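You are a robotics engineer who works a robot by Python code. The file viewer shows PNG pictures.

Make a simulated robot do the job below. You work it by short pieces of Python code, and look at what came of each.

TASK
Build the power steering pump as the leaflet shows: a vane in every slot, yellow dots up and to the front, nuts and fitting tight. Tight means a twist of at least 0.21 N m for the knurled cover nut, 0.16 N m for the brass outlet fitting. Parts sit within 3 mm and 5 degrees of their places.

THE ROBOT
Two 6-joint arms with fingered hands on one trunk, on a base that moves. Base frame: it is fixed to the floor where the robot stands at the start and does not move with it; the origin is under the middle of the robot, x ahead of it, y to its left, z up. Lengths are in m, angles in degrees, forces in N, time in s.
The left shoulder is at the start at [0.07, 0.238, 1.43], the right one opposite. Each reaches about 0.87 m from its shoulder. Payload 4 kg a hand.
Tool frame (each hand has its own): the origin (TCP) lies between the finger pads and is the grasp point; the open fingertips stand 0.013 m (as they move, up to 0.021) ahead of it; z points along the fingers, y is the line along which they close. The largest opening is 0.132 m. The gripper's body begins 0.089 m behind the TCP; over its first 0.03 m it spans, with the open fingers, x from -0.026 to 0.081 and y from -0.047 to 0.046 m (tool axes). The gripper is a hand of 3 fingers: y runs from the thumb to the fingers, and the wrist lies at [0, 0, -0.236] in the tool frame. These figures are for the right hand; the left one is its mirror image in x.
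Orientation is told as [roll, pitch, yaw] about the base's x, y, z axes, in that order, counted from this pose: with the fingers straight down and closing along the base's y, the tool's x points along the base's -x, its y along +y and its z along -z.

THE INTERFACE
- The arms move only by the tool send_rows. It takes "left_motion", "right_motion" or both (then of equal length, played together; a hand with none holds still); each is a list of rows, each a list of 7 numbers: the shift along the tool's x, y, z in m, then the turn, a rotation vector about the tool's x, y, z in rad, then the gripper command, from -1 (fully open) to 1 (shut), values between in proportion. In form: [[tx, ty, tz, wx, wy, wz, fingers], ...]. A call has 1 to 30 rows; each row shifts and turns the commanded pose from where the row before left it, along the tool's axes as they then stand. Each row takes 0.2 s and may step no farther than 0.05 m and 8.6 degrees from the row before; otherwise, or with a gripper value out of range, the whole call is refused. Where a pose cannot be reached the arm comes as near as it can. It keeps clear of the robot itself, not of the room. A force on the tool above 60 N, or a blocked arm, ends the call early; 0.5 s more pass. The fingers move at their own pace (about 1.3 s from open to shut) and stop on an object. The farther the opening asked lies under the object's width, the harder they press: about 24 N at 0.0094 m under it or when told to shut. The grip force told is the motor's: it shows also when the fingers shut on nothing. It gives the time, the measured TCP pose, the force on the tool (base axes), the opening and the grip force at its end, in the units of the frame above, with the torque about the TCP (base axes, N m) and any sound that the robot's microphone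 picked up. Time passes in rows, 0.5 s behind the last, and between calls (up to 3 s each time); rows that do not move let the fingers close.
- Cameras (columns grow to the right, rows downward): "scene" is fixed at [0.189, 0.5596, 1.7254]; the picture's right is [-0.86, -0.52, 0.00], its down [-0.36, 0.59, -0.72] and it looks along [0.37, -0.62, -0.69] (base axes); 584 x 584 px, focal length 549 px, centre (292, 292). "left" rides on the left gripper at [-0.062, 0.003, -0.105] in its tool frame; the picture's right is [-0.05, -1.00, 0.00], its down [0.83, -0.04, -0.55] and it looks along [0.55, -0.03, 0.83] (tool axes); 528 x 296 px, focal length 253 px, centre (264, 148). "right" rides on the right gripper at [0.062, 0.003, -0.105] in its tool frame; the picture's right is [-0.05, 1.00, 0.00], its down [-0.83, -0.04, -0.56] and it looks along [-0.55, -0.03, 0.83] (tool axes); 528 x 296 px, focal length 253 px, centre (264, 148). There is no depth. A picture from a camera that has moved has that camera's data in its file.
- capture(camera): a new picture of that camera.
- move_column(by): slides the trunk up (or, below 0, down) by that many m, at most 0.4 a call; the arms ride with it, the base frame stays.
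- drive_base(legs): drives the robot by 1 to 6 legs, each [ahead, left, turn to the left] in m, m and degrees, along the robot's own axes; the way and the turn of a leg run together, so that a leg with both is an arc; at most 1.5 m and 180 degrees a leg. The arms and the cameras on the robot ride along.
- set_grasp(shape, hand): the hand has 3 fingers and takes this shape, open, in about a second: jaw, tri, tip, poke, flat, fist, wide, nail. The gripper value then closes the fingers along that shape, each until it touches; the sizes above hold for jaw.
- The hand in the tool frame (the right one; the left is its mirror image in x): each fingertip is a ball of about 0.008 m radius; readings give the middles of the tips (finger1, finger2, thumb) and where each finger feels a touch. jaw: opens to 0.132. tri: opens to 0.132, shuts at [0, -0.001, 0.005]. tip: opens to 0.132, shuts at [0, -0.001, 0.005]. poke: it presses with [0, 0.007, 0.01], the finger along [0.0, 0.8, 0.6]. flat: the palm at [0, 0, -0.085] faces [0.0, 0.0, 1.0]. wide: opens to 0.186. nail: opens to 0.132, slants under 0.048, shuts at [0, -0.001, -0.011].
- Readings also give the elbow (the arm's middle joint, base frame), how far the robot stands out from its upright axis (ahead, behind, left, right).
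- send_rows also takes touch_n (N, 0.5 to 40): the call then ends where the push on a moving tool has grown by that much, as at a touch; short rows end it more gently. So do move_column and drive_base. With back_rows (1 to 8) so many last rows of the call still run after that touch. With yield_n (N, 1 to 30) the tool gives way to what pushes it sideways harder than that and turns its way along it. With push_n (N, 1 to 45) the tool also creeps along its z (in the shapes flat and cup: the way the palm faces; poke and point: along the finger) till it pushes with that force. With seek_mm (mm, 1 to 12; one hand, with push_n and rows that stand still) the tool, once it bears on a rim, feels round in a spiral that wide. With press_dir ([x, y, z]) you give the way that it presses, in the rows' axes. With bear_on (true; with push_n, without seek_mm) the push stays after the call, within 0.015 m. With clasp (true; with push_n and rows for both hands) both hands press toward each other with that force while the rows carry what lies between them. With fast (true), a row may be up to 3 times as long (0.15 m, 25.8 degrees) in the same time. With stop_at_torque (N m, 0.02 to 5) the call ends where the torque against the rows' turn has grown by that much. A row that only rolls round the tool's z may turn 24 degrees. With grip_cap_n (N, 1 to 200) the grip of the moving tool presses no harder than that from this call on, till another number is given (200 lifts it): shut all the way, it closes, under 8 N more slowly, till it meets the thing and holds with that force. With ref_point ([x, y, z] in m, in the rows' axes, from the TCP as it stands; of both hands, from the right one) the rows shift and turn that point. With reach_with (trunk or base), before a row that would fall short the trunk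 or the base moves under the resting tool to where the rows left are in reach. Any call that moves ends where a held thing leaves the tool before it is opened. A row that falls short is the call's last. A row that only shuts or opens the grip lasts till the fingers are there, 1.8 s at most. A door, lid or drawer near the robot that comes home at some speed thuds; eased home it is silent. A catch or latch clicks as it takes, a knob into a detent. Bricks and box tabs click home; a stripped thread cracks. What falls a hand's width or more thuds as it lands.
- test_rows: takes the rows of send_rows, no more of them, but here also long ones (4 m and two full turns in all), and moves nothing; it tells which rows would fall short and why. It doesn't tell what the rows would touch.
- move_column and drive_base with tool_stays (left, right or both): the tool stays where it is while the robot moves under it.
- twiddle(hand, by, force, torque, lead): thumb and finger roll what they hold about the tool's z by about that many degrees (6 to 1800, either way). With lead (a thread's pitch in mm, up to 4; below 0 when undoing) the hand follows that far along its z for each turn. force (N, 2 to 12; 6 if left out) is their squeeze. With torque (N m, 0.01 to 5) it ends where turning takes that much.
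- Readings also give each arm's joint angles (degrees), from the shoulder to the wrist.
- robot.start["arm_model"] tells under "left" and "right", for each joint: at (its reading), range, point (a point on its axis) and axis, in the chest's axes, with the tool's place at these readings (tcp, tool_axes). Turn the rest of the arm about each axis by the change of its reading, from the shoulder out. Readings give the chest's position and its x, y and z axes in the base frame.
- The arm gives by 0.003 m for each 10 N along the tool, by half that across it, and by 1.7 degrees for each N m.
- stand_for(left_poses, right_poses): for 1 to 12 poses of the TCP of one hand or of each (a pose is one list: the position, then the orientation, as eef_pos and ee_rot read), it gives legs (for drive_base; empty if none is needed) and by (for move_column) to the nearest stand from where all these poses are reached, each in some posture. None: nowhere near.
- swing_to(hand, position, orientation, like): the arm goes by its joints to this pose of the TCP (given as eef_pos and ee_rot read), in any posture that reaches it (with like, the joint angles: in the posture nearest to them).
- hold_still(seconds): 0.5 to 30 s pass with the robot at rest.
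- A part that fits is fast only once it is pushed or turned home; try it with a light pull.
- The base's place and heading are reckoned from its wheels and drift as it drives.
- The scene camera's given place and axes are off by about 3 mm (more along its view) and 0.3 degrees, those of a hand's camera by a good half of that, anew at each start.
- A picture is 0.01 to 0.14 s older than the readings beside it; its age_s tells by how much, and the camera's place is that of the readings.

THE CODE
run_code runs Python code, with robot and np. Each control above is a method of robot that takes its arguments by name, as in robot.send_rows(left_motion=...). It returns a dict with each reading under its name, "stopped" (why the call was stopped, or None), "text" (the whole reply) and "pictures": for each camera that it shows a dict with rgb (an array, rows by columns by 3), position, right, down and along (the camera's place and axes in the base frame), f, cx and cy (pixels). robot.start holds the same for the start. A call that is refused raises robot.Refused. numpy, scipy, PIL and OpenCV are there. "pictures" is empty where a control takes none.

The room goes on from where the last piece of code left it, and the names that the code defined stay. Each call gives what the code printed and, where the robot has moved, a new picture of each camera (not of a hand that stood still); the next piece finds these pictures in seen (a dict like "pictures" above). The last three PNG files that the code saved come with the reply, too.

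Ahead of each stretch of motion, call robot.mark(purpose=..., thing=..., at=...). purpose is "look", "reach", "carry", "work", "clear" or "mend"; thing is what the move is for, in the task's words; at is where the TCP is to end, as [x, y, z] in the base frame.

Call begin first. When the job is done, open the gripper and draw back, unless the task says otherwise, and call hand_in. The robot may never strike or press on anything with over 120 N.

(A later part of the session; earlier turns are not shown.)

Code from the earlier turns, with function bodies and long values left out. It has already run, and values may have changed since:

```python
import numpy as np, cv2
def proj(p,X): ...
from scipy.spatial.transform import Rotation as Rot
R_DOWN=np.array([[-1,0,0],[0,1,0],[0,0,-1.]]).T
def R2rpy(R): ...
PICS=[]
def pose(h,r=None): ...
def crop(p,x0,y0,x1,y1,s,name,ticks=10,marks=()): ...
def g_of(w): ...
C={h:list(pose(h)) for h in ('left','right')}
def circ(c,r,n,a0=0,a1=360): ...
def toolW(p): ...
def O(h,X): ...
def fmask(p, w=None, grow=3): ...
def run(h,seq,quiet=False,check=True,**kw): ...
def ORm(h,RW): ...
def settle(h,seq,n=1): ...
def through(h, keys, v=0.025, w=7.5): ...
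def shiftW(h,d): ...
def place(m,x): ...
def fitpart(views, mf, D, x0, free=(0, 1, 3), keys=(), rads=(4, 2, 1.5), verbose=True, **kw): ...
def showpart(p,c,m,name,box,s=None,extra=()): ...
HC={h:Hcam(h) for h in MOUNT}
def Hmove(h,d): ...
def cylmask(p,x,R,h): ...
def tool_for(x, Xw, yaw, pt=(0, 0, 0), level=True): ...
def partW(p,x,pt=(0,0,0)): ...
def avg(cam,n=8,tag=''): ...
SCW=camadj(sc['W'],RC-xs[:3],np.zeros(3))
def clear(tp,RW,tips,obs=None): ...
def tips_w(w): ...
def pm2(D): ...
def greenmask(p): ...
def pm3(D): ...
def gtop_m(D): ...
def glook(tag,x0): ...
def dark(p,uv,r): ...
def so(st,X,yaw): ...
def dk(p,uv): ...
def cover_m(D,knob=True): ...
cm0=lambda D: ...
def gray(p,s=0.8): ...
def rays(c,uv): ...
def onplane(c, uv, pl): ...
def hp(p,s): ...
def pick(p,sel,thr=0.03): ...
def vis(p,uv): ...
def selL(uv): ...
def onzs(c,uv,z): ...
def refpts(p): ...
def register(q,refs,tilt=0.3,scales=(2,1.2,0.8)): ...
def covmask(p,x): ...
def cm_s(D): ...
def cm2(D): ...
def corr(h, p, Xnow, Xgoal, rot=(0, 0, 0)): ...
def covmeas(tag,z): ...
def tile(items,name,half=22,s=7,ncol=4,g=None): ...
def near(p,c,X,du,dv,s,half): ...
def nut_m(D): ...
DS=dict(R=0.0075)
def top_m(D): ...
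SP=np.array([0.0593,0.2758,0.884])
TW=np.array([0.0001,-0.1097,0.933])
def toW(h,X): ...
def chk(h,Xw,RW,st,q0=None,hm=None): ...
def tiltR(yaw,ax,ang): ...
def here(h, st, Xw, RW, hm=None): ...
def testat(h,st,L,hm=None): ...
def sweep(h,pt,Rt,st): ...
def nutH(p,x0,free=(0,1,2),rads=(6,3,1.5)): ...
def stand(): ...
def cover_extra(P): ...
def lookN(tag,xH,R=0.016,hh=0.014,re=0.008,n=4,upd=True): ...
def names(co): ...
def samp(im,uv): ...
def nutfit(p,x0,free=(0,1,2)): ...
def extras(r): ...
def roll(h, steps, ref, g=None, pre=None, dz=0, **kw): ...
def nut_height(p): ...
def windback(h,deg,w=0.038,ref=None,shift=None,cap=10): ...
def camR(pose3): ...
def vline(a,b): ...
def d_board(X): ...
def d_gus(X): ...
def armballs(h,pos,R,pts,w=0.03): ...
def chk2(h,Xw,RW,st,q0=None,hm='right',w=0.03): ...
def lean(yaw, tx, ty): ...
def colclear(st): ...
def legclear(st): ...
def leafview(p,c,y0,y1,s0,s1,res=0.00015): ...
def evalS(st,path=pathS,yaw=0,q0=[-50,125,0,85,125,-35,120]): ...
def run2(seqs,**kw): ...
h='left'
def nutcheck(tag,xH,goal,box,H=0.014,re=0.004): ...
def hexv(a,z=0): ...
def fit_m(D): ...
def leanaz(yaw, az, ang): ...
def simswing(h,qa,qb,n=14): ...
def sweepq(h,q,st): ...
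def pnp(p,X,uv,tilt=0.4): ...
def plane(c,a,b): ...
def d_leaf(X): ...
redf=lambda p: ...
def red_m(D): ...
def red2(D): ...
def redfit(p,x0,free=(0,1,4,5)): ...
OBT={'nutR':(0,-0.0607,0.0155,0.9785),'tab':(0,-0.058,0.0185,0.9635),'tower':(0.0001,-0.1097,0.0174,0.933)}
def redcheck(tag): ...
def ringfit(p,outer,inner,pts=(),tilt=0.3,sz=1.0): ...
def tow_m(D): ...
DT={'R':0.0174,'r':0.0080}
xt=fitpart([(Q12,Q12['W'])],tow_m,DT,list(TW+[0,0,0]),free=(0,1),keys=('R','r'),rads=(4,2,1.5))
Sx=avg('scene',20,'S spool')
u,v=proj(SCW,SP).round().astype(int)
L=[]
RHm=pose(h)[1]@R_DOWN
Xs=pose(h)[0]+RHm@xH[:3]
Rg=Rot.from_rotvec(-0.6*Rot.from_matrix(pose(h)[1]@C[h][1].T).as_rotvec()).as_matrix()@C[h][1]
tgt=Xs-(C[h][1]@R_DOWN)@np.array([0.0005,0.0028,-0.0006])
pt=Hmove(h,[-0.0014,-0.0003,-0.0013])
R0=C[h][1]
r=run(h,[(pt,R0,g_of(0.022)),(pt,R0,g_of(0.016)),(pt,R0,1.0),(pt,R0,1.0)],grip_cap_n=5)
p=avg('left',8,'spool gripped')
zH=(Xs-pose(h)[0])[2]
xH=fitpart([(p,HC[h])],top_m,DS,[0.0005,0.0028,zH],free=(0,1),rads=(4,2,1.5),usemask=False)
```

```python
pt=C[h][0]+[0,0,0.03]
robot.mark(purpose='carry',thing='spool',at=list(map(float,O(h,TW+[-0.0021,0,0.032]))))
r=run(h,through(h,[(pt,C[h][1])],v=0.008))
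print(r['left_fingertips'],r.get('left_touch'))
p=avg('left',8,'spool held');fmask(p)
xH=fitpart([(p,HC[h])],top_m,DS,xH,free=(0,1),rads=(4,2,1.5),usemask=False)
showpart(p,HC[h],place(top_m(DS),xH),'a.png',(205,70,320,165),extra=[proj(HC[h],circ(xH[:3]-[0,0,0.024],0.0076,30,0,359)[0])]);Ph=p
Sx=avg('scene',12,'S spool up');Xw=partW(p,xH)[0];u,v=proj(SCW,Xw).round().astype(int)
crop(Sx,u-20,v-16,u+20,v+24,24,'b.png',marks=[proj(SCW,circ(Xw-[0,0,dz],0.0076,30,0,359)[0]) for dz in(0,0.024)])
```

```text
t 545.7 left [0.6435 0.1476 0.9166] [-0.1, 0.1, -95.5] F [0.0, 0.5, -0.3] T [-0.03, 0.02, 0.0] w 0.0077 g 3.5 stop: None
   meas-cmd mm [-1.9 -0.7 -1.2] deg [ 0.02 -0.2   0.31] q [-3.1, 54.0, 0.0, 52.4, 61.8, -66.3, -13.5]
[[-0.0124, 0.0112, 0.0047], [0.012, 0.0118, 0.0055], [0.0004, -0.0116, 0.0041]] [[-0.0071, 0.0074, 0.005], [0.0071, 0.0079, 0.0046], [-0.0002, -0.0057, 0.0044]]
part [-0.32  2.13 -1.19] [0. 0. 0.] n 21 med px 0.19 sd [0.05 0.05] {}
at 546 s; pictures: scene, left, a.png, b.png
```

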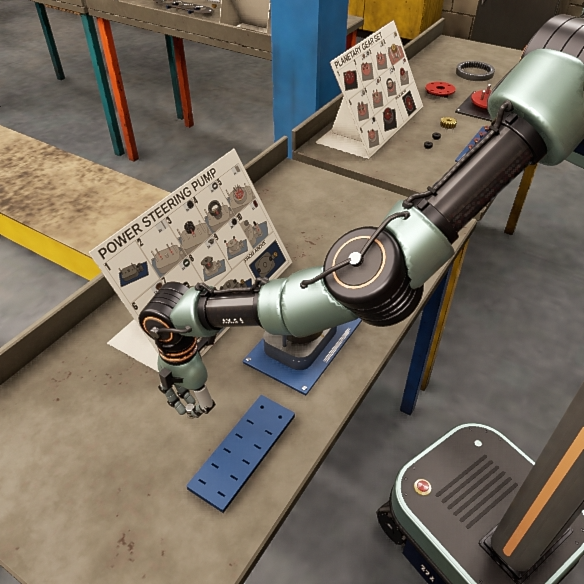

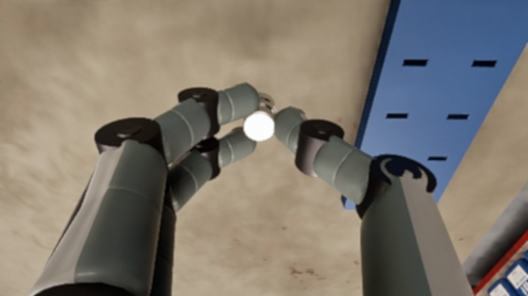

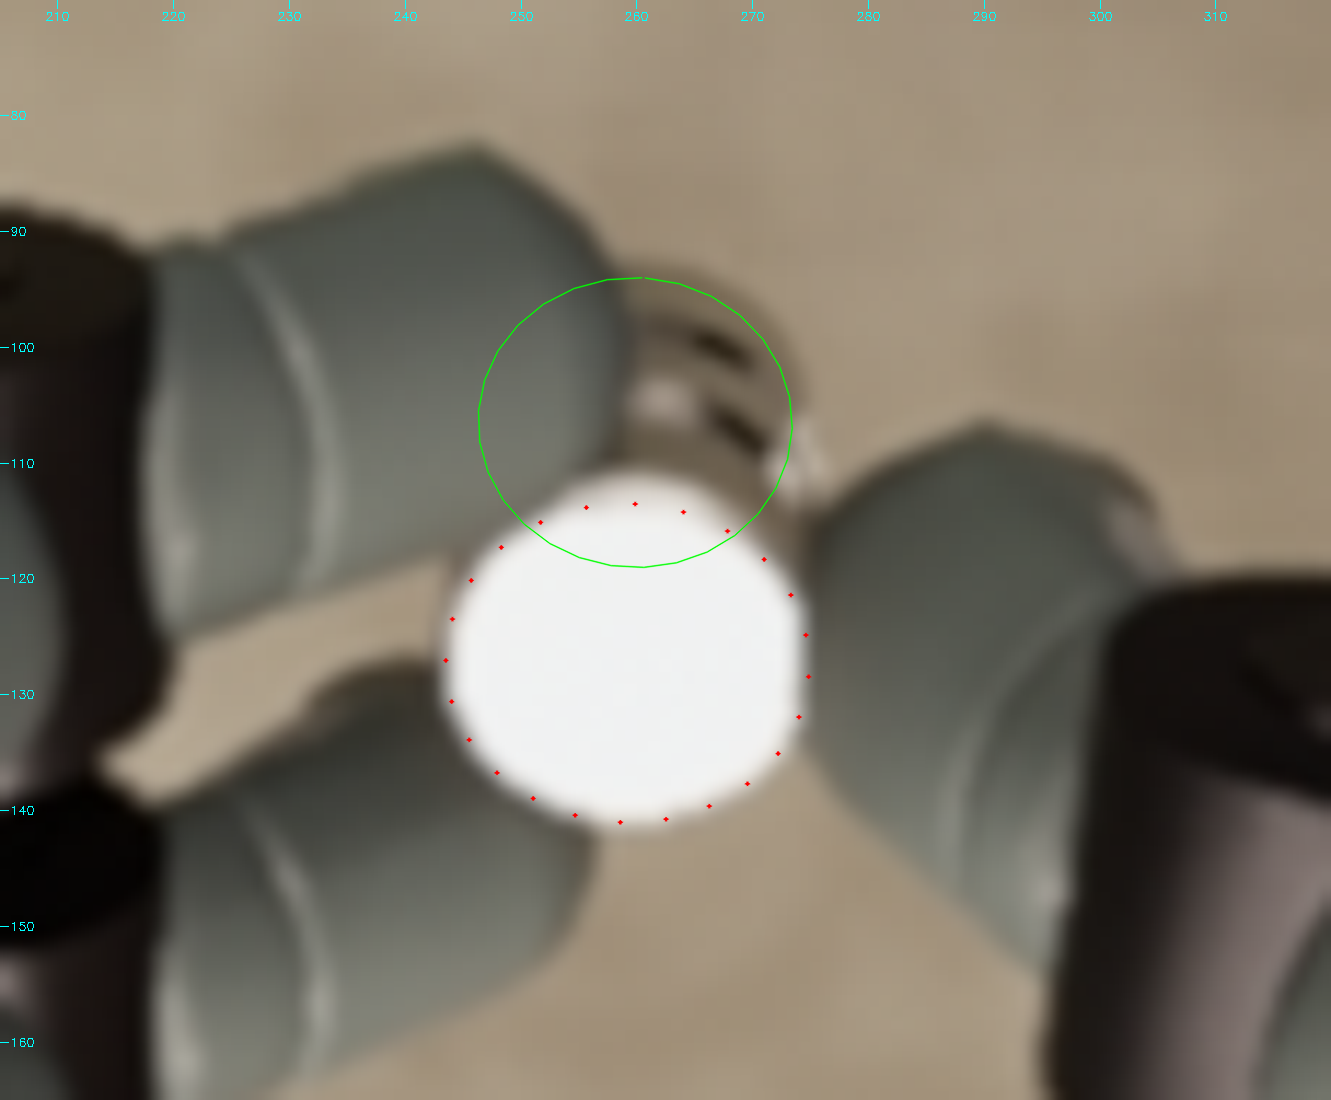

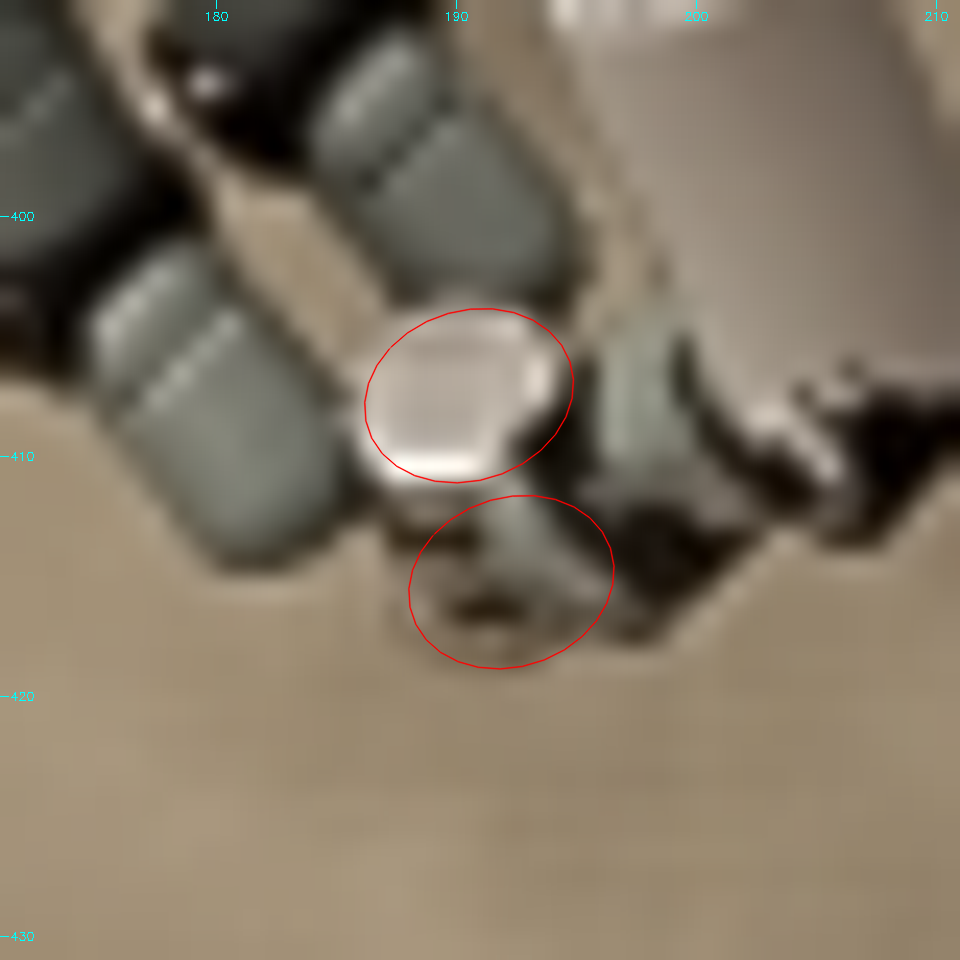

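```python
HSP=0.024;xsH=xH.copy();xsH[0]+=0.0002
tp,RW=tool_for(xsH,TW+[0,0,0.007],-92,pt=(0,0,-HSP));print(tp,R2rpy(RW))
Rs=ORm(h,RW)
keys=[(O(h,[0.06,0.255,0.96]),Rs),(O(h,[0.062,0.15,1.012]),Rs),(O(h,[0.055,0.0,1.02]),Rs),(O(h,[0.03,-0.085,1.012]),Rs),(O(h,tp+[0.002,-0.001,0.025]),Rs),(O(h,tp),Rs)]
seq=through(h,keys,v=0.022)
ALLO=dict(OBT);ALLO['nutL']=(0,0.0631,0.0155,0.9785);ALLO['knob']=(0,0.001,0.016,0.98);ALLO['cov']=(0,0.001,0.052,0.964)
mn={}
for s in seq:
    X=toW(h,s[0]);cl=clear(X,RW,tips_w(0.008),ALLO)
    for k,(x_,y_,r_,z_) in ALLO.items():
        d=np.hypot(max(np.hypot(X[0]+0.002-x_,X[1]-y_)-r_-0.008,0),max(X[2]-0.0252-z_,0))*1000;mn[k]=min(mn.get(k,1e9),cl[k],round(d,1))
print(len(seq),mn)
assert min(v for k,v in mn.items() if k!='tower')>9
robot.mark(purpose='carry',thing='spool',at=list(map(float,O(h,tp))))
r=run(h,settle(h,seq,2))
def spoolcheck(tag):
    global xt
    p=avg('left',10,tag);fmask(p);p['mask0']=p['mask'].copy()
    x=fitpart([(p,HC[h])],top_m,DS,xH,free=(0,1),rads=(3,1.5),usemask=False);x[0]+=0.0002
    cylmask(p,x,0.006,0.024)
    Xb=partW(p,x,(0,0,-HSP))[0];c=p['W']
    xt=fitpart([(p,c)],tow_m,DT,list(TW),free=(0,1),rads=(6,4,2,1.5))
    print('foot - tower',((Xb-xt[:3])*1000).round(2),partW(p,x)[1])
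    crop(p,210,55,310,150,12,'a.png',marks=[proj(c,circ(xt[:3]-[0,0,0.0005],DT['R'],40,0,359)[0]),proj(c,circ(xt[:3]-[0,0,0.0013],DT['r'],40,0,359)[0]),proj(c,circ(Xb,0.008,40,0,359)[0])])
    crop(p,210,55,310,150,12,'b.png')
    return p,Xb
p,Xb=spoolcheck('spool over tower')
```

```text
[-0.002  -0.1097  0.9652] [  0.   0. -92.]
23 {'nutR': np.float64(15.5), 'tab': np.float64(15.1), 'tower': np.float64(7.0), 'nutL': np.float64(40.1), 'knob': np.float64(36.5), 'cov': np.float64(29.4)}
t 550.8 left [ 0.5624 -0.2375  0.9677] [0.4, 0.0, -95.7] F [-0.2, -0.7, -0.9] T [0.01, 0.02, 0.0] w 0.0062 g 4.4 stop: None
   meas-cmd mm [-0.6 -3.4  0. ] deg [-0.04 -0.4   0.07] q [-2.8, 11.2, 0.0, 105.3, 11.5, -101.7, 22.1]
part [-0.18  2.52 -1.19] [0. 0. 0.] n 21 med px 0.14 sd [0.05 0.04] {}
part [   0.29 -109.11  933.  ] [0. 0. 0.] n 13 med px 0.15 sd [0.1  0.06] {}
foot - tower [ 0.36 -0.75  7.02] [  0.4      0.     -91.9334]
at 551 s; pictures: scene, left, a.png, b.png
```

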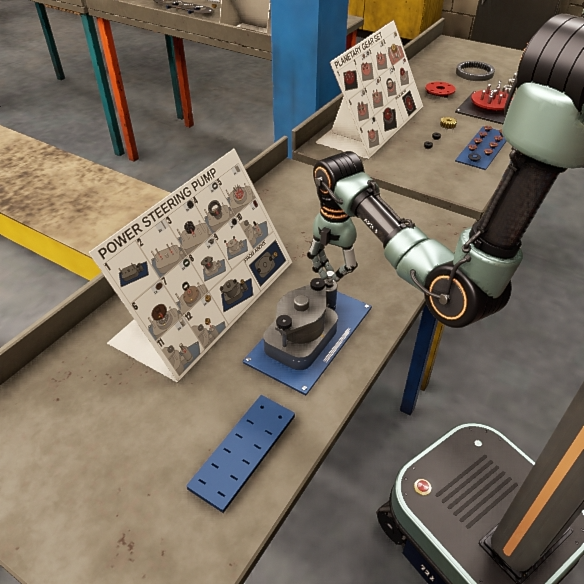

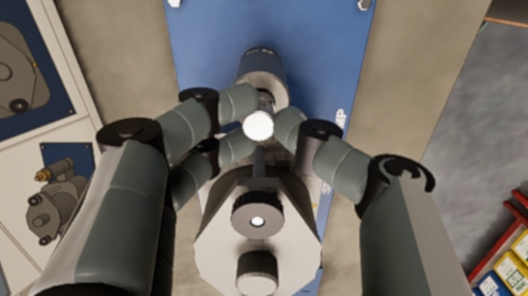

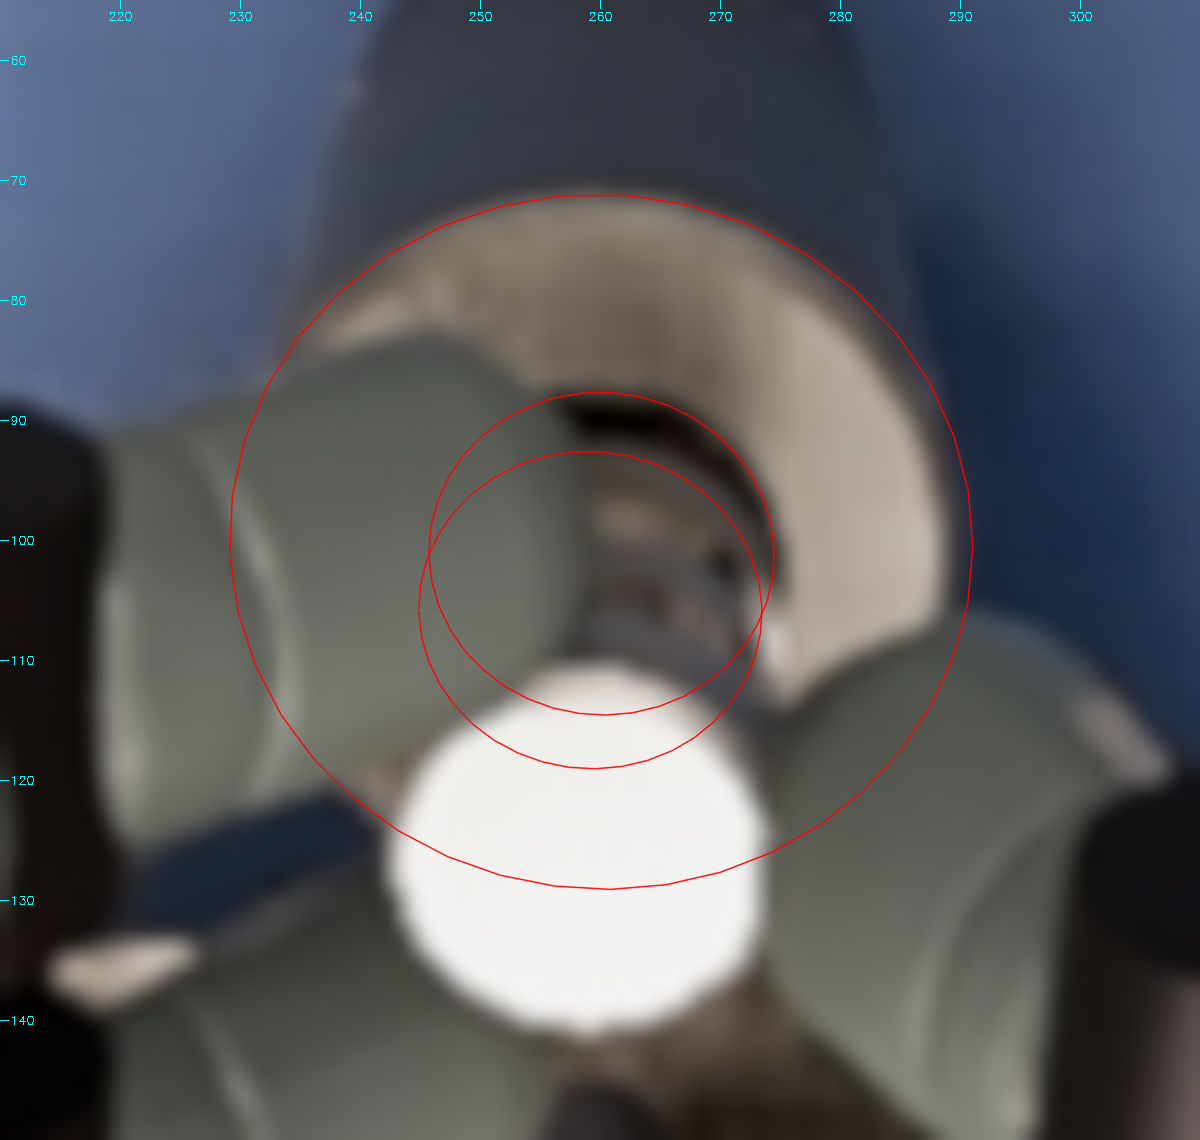

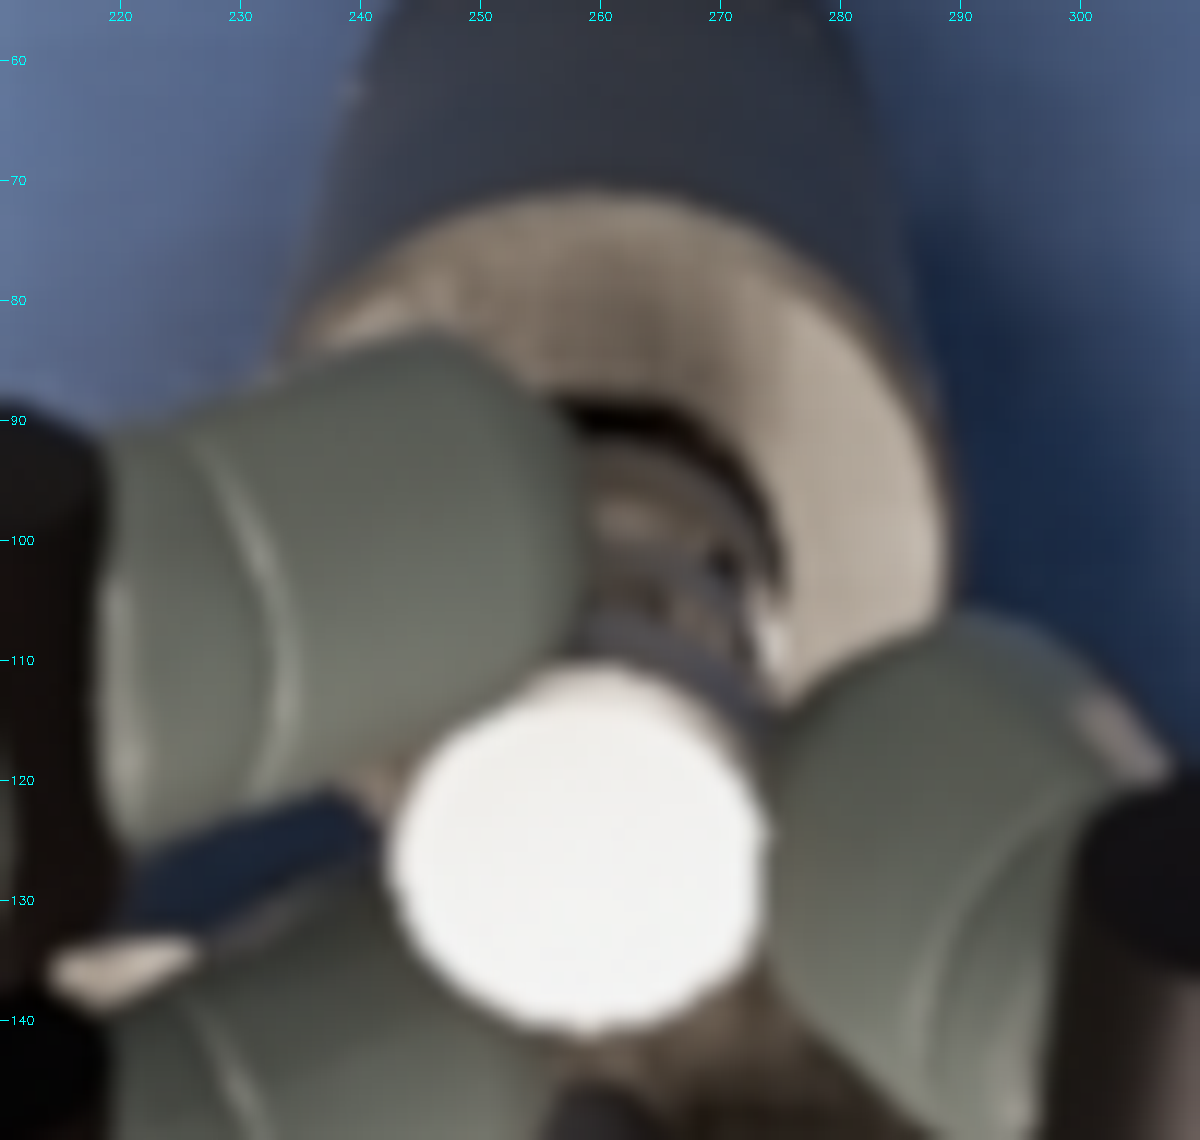

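```python
pt=shiftW(h,[-0.0003,0.0010,-0.0058]);Rt=Rot.from_rotvec(np.radians([0,0.3,0])).as_matrix()@C[h][1]
robot.mark(purpose='carry',thing='spool',at=list(map(float,pt)))
r=run(h,settle(h,through(h,[(pt,Rt)],v=0.002),1),touch_n=2.0)
p,Xb=spoolcheck('spool at mouth')
```

```text
t 552.0 left [ 0.5621 -0.2359  0.9622] [0.4, 0.0, -95.7] F [-0.3, -0.8, -0.2] T [-0.02, 0.01, 0.0] w 0.0062 g 4.0 stop: None
   meas-cmd mm [-0.6 -2.8  0.3] deg [-0.04 -0.7   0.07] q [-3.1, 11.3, 0.0, 104.4, 11.6, -100.6, 21.9]
part [-0.16  2.52 -1.19] [0. 0. 0.] n 21 med px 0.12 sd [0.05 0.04] {}
part [   0.69 -109.59  933.  ] [0. 0. 0.] n 13 med px 0.19 sd [0.14 0.06] {}
foot - tower [-0.33  0.7   1.22] [  0.4      0.     -91.9334]
at 552 s; pictures: scene, left, a.png, b.png
```

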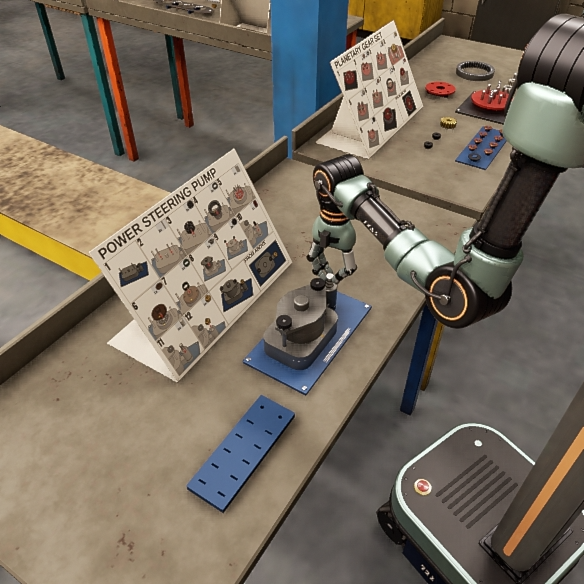

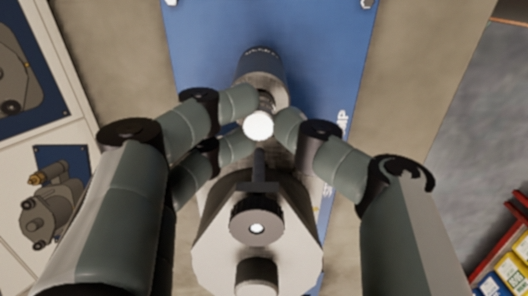

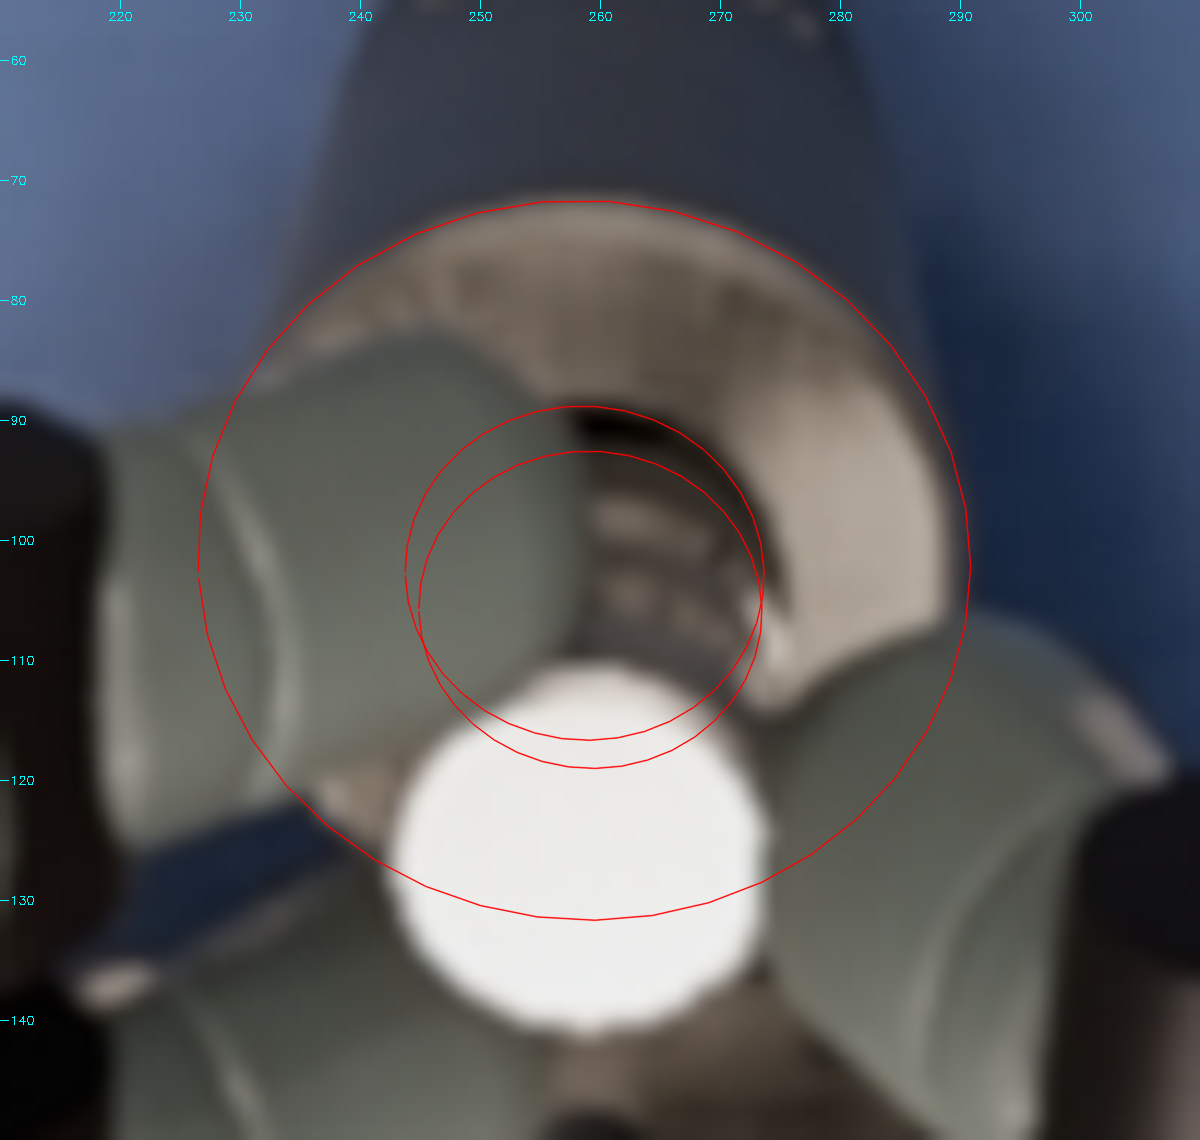

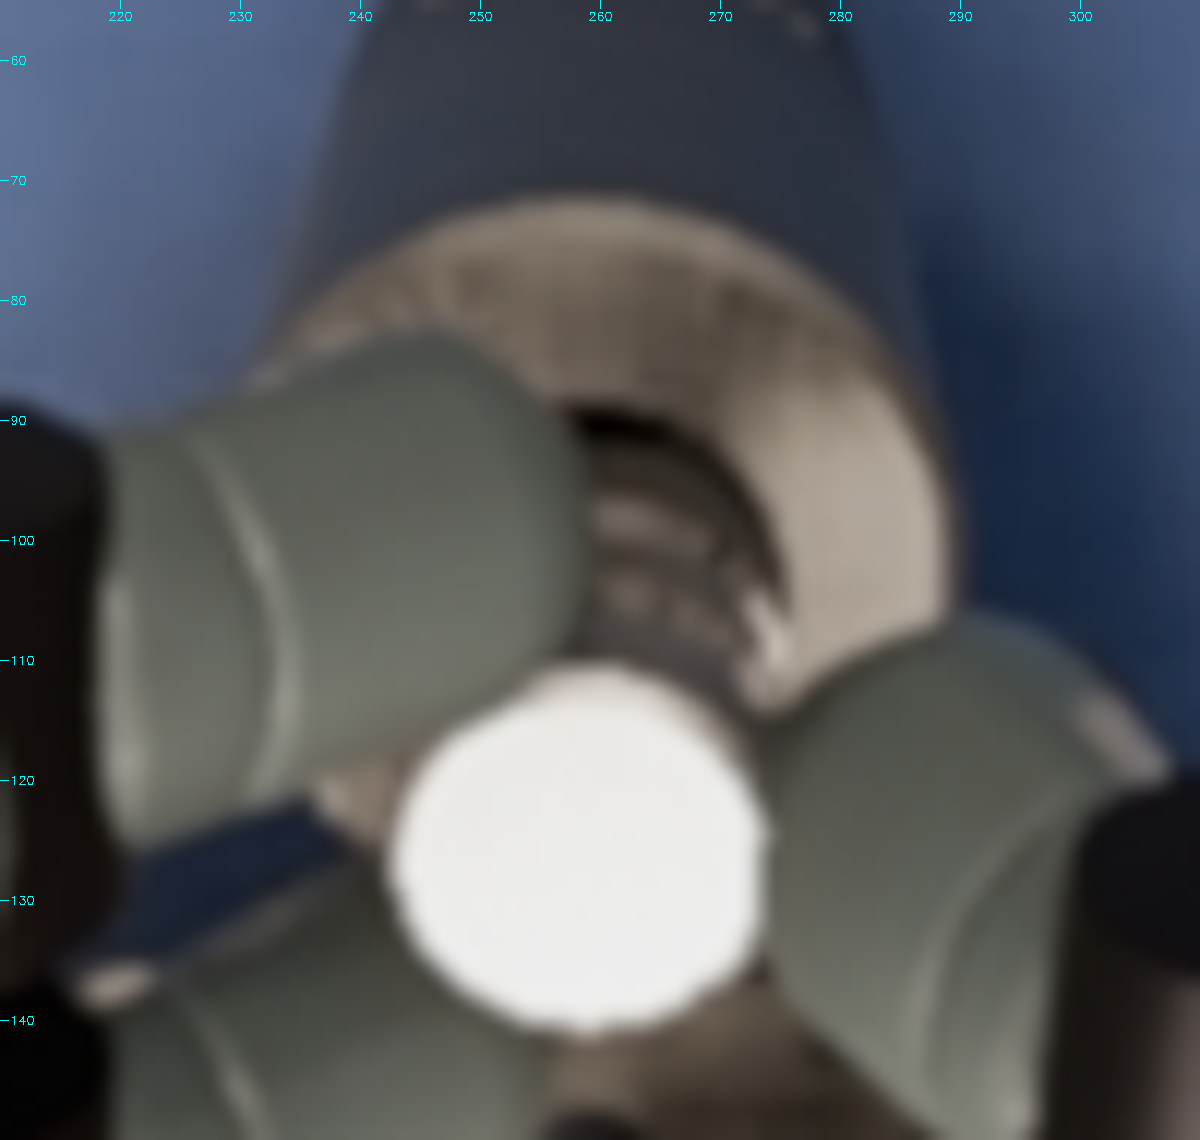

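```python
pt=shiftW(h,[0.0001,-0.0003,-0.0103])
robot.mark(purpose='carry',thing='spool',at=list(map(float,pt)))
r=run(h,settle(h,through(h,[(pt,C[h][1])],v=0.002),1),touch_n=2.0)
print(r['left_fingertips'],r.get('left_touch'))
p,Xb=spoolcheck('spool in mouth')
```

```text
t 554.4 left [ 0.5632 -0.2352  0.9511] [0.4, 0.0, -95.7] F [0.2, -0.3, -0.7] T [-0.04, -0.04, 0.0] w 0.0063 g 4.4 stop: None
   meas-cmd mm [ 0.4 -1.8 -0.5] deg [-0.04 -0.7   0.07] q [-3.2, 11.1, 0.0, 102.5, 11.3, -98.7, 21.5]
[[-0.0119, 0.0111, 0.006], [0.012, 0.0118, 0.0055], [0.0004, -0.0116, 0.0041]] [[-0.0067, 0.0065, 0.0048], [0.0067, 0.0074, 0.0047], [0.0001, -0.005, 0.0039]]
part [-0.21  2.57 -1.19] [0. 0. 0.] n 21 med px 0.13 sd [0.05 0.04] {}
part [   0.23 -110.19  933.  ] [0. 0. 0.] n 6 med px 0.05 sd [0.19 0.09] {}
foot - tower [ 0.27  1.06 -9.08] [  0.4      0.     -91.9334]
at 554 s; pictures: scene, left, a.png, b.png
```

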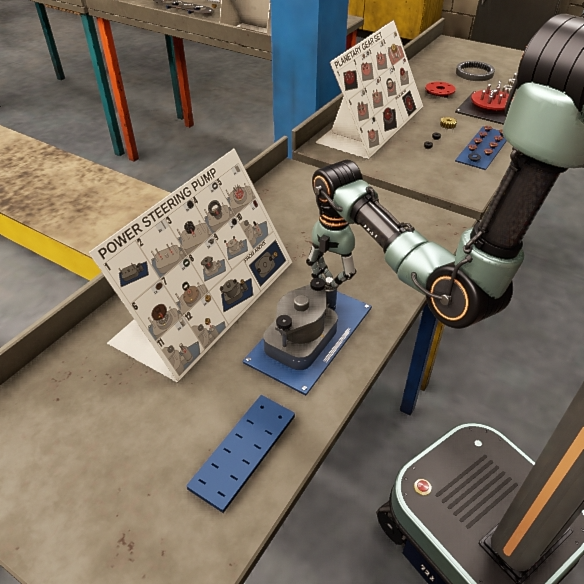

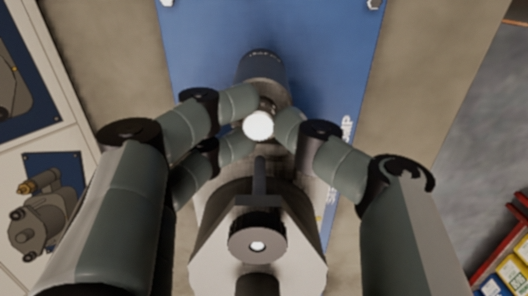

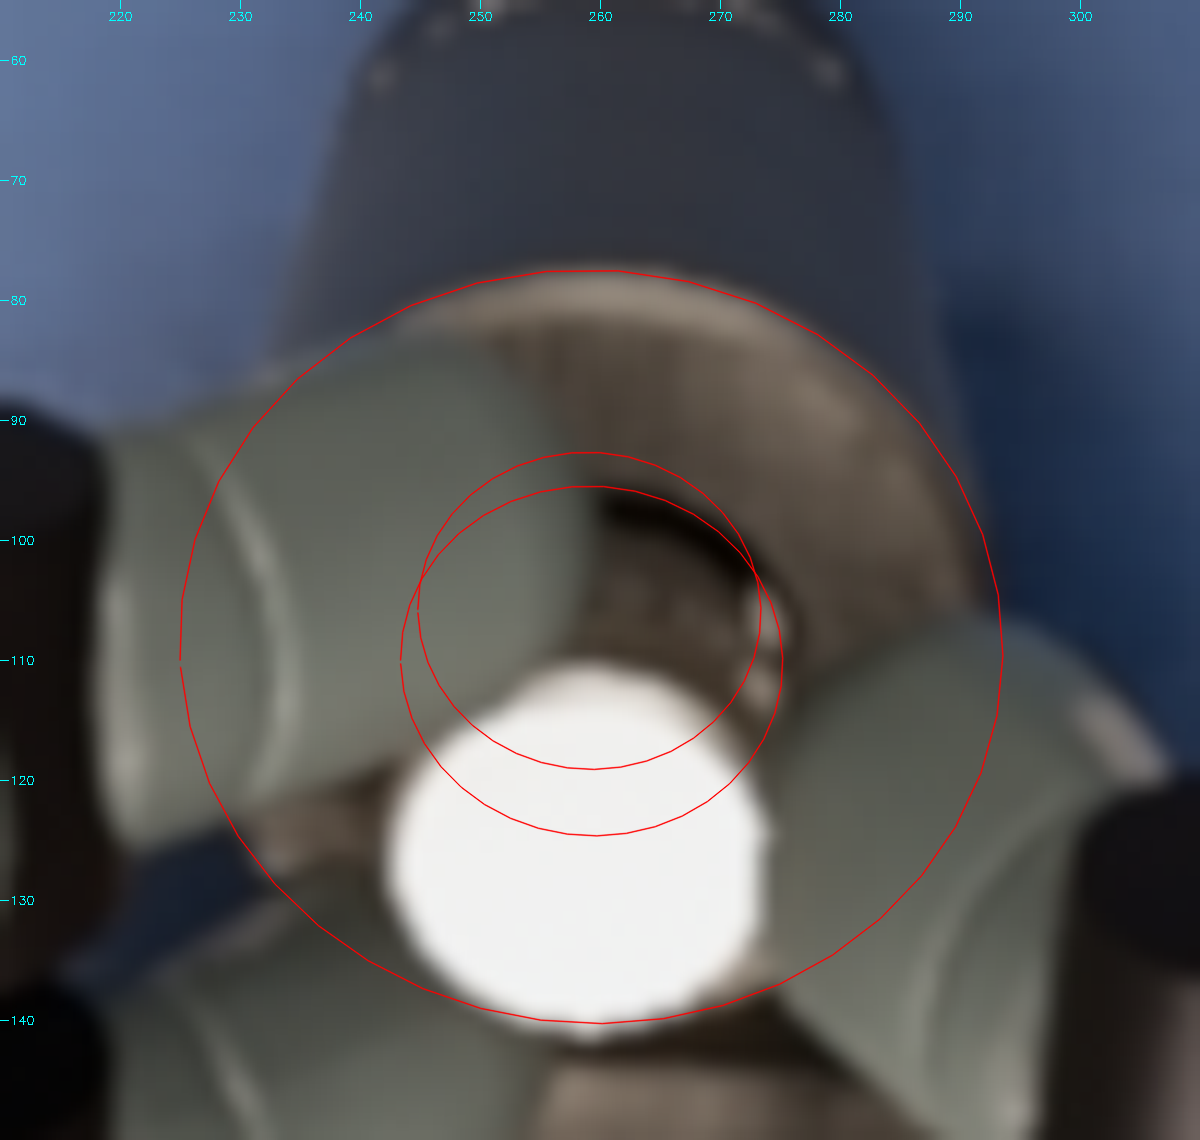

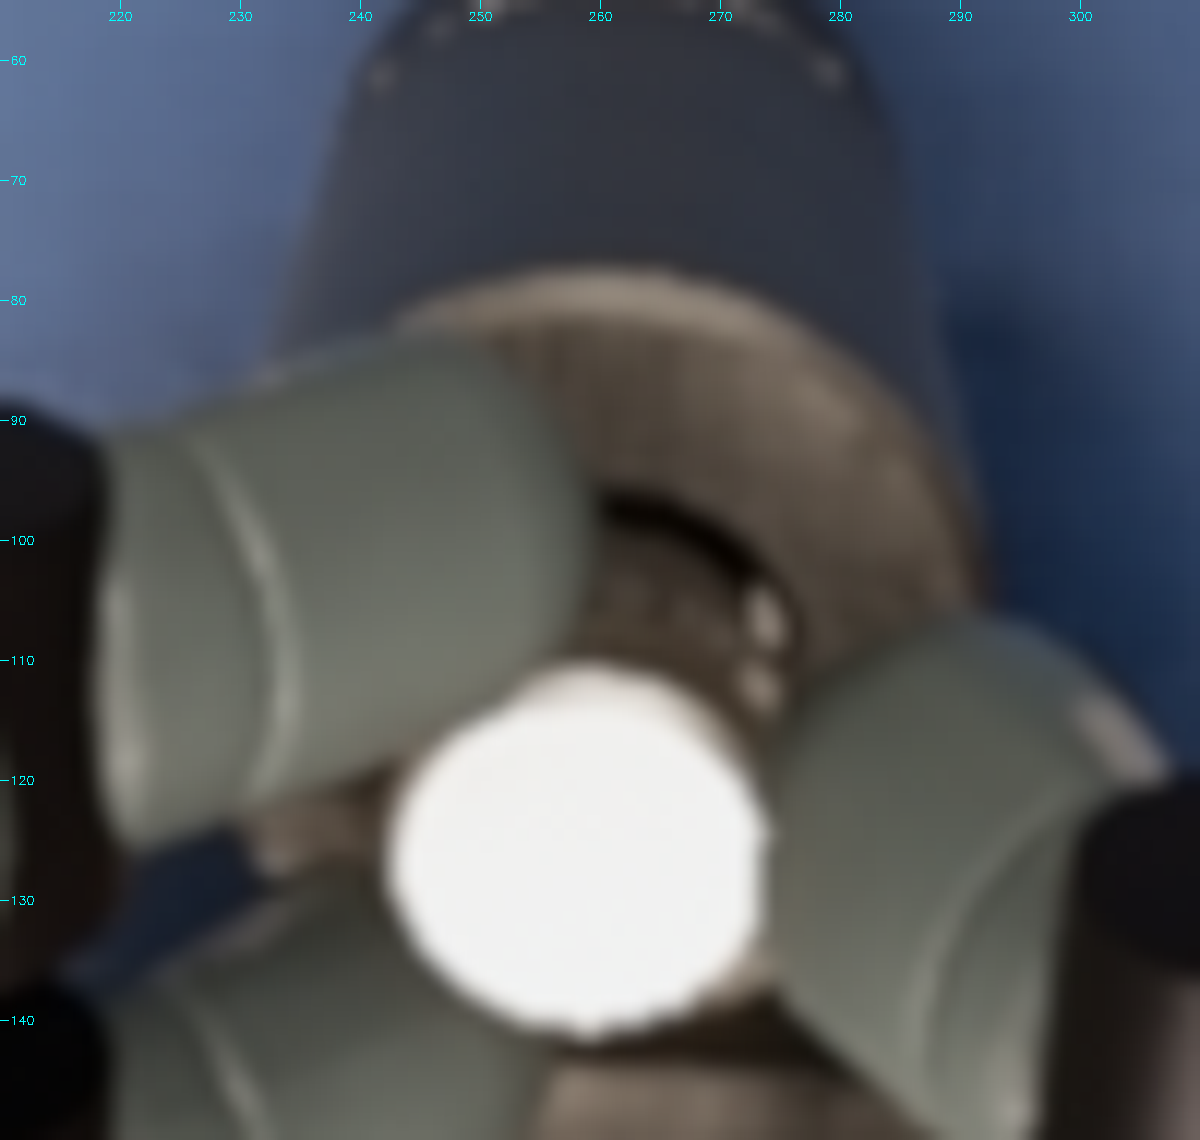

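```python
pt=C[h][0];g=g_of(0.02)
robot.mark(purpose='clear',thing='spool',at=list(map(float,pt)))
r=run(h,[(pt,C[h][1],g)]*3)
p=avg('left',10,'spool released');fmask(p);Qr=p
xt=fitpart([(p,p['W'])],tow_m,DT,list(TW),free=(0,1),rads=(4,2,1.5))
crop(p,210,60,310,155,12,'a.png',marks=[proj(p['W'],circ(xt[:3]-[0,0,d],0.0076,40,0,359)[0]) for d in (0.006,)])
crop(p,210,60,310,155,12,'b.png')
Sx=avg('scene',10,'S12');crop(Sx,305,260,355,310,18,'c.png')
```

```text
t 556.0 left [ 0.563  -0.2349  0.9509] [0.4, 0.0, -95.7] F [-0.3, 0.5, -0.2] T [-0.01, 0.03, -0.01] w 0.0189 g 0.1 stop: None
   meas-cmd mm [ 0.2 -1.5 -0.7] deg [-0.04 -0.7   0.07] q [-3.3, 11.1, 0.0, 102.5, 11.3, -98.6, 21.5]
part [   0.4  -110.32  933.  ] [0. 0. 0.] n 35 med px 0.18 sd [0.07 0.04] {}
at 556 s; pictures: scene, left, a.png, b.png, c.png
```

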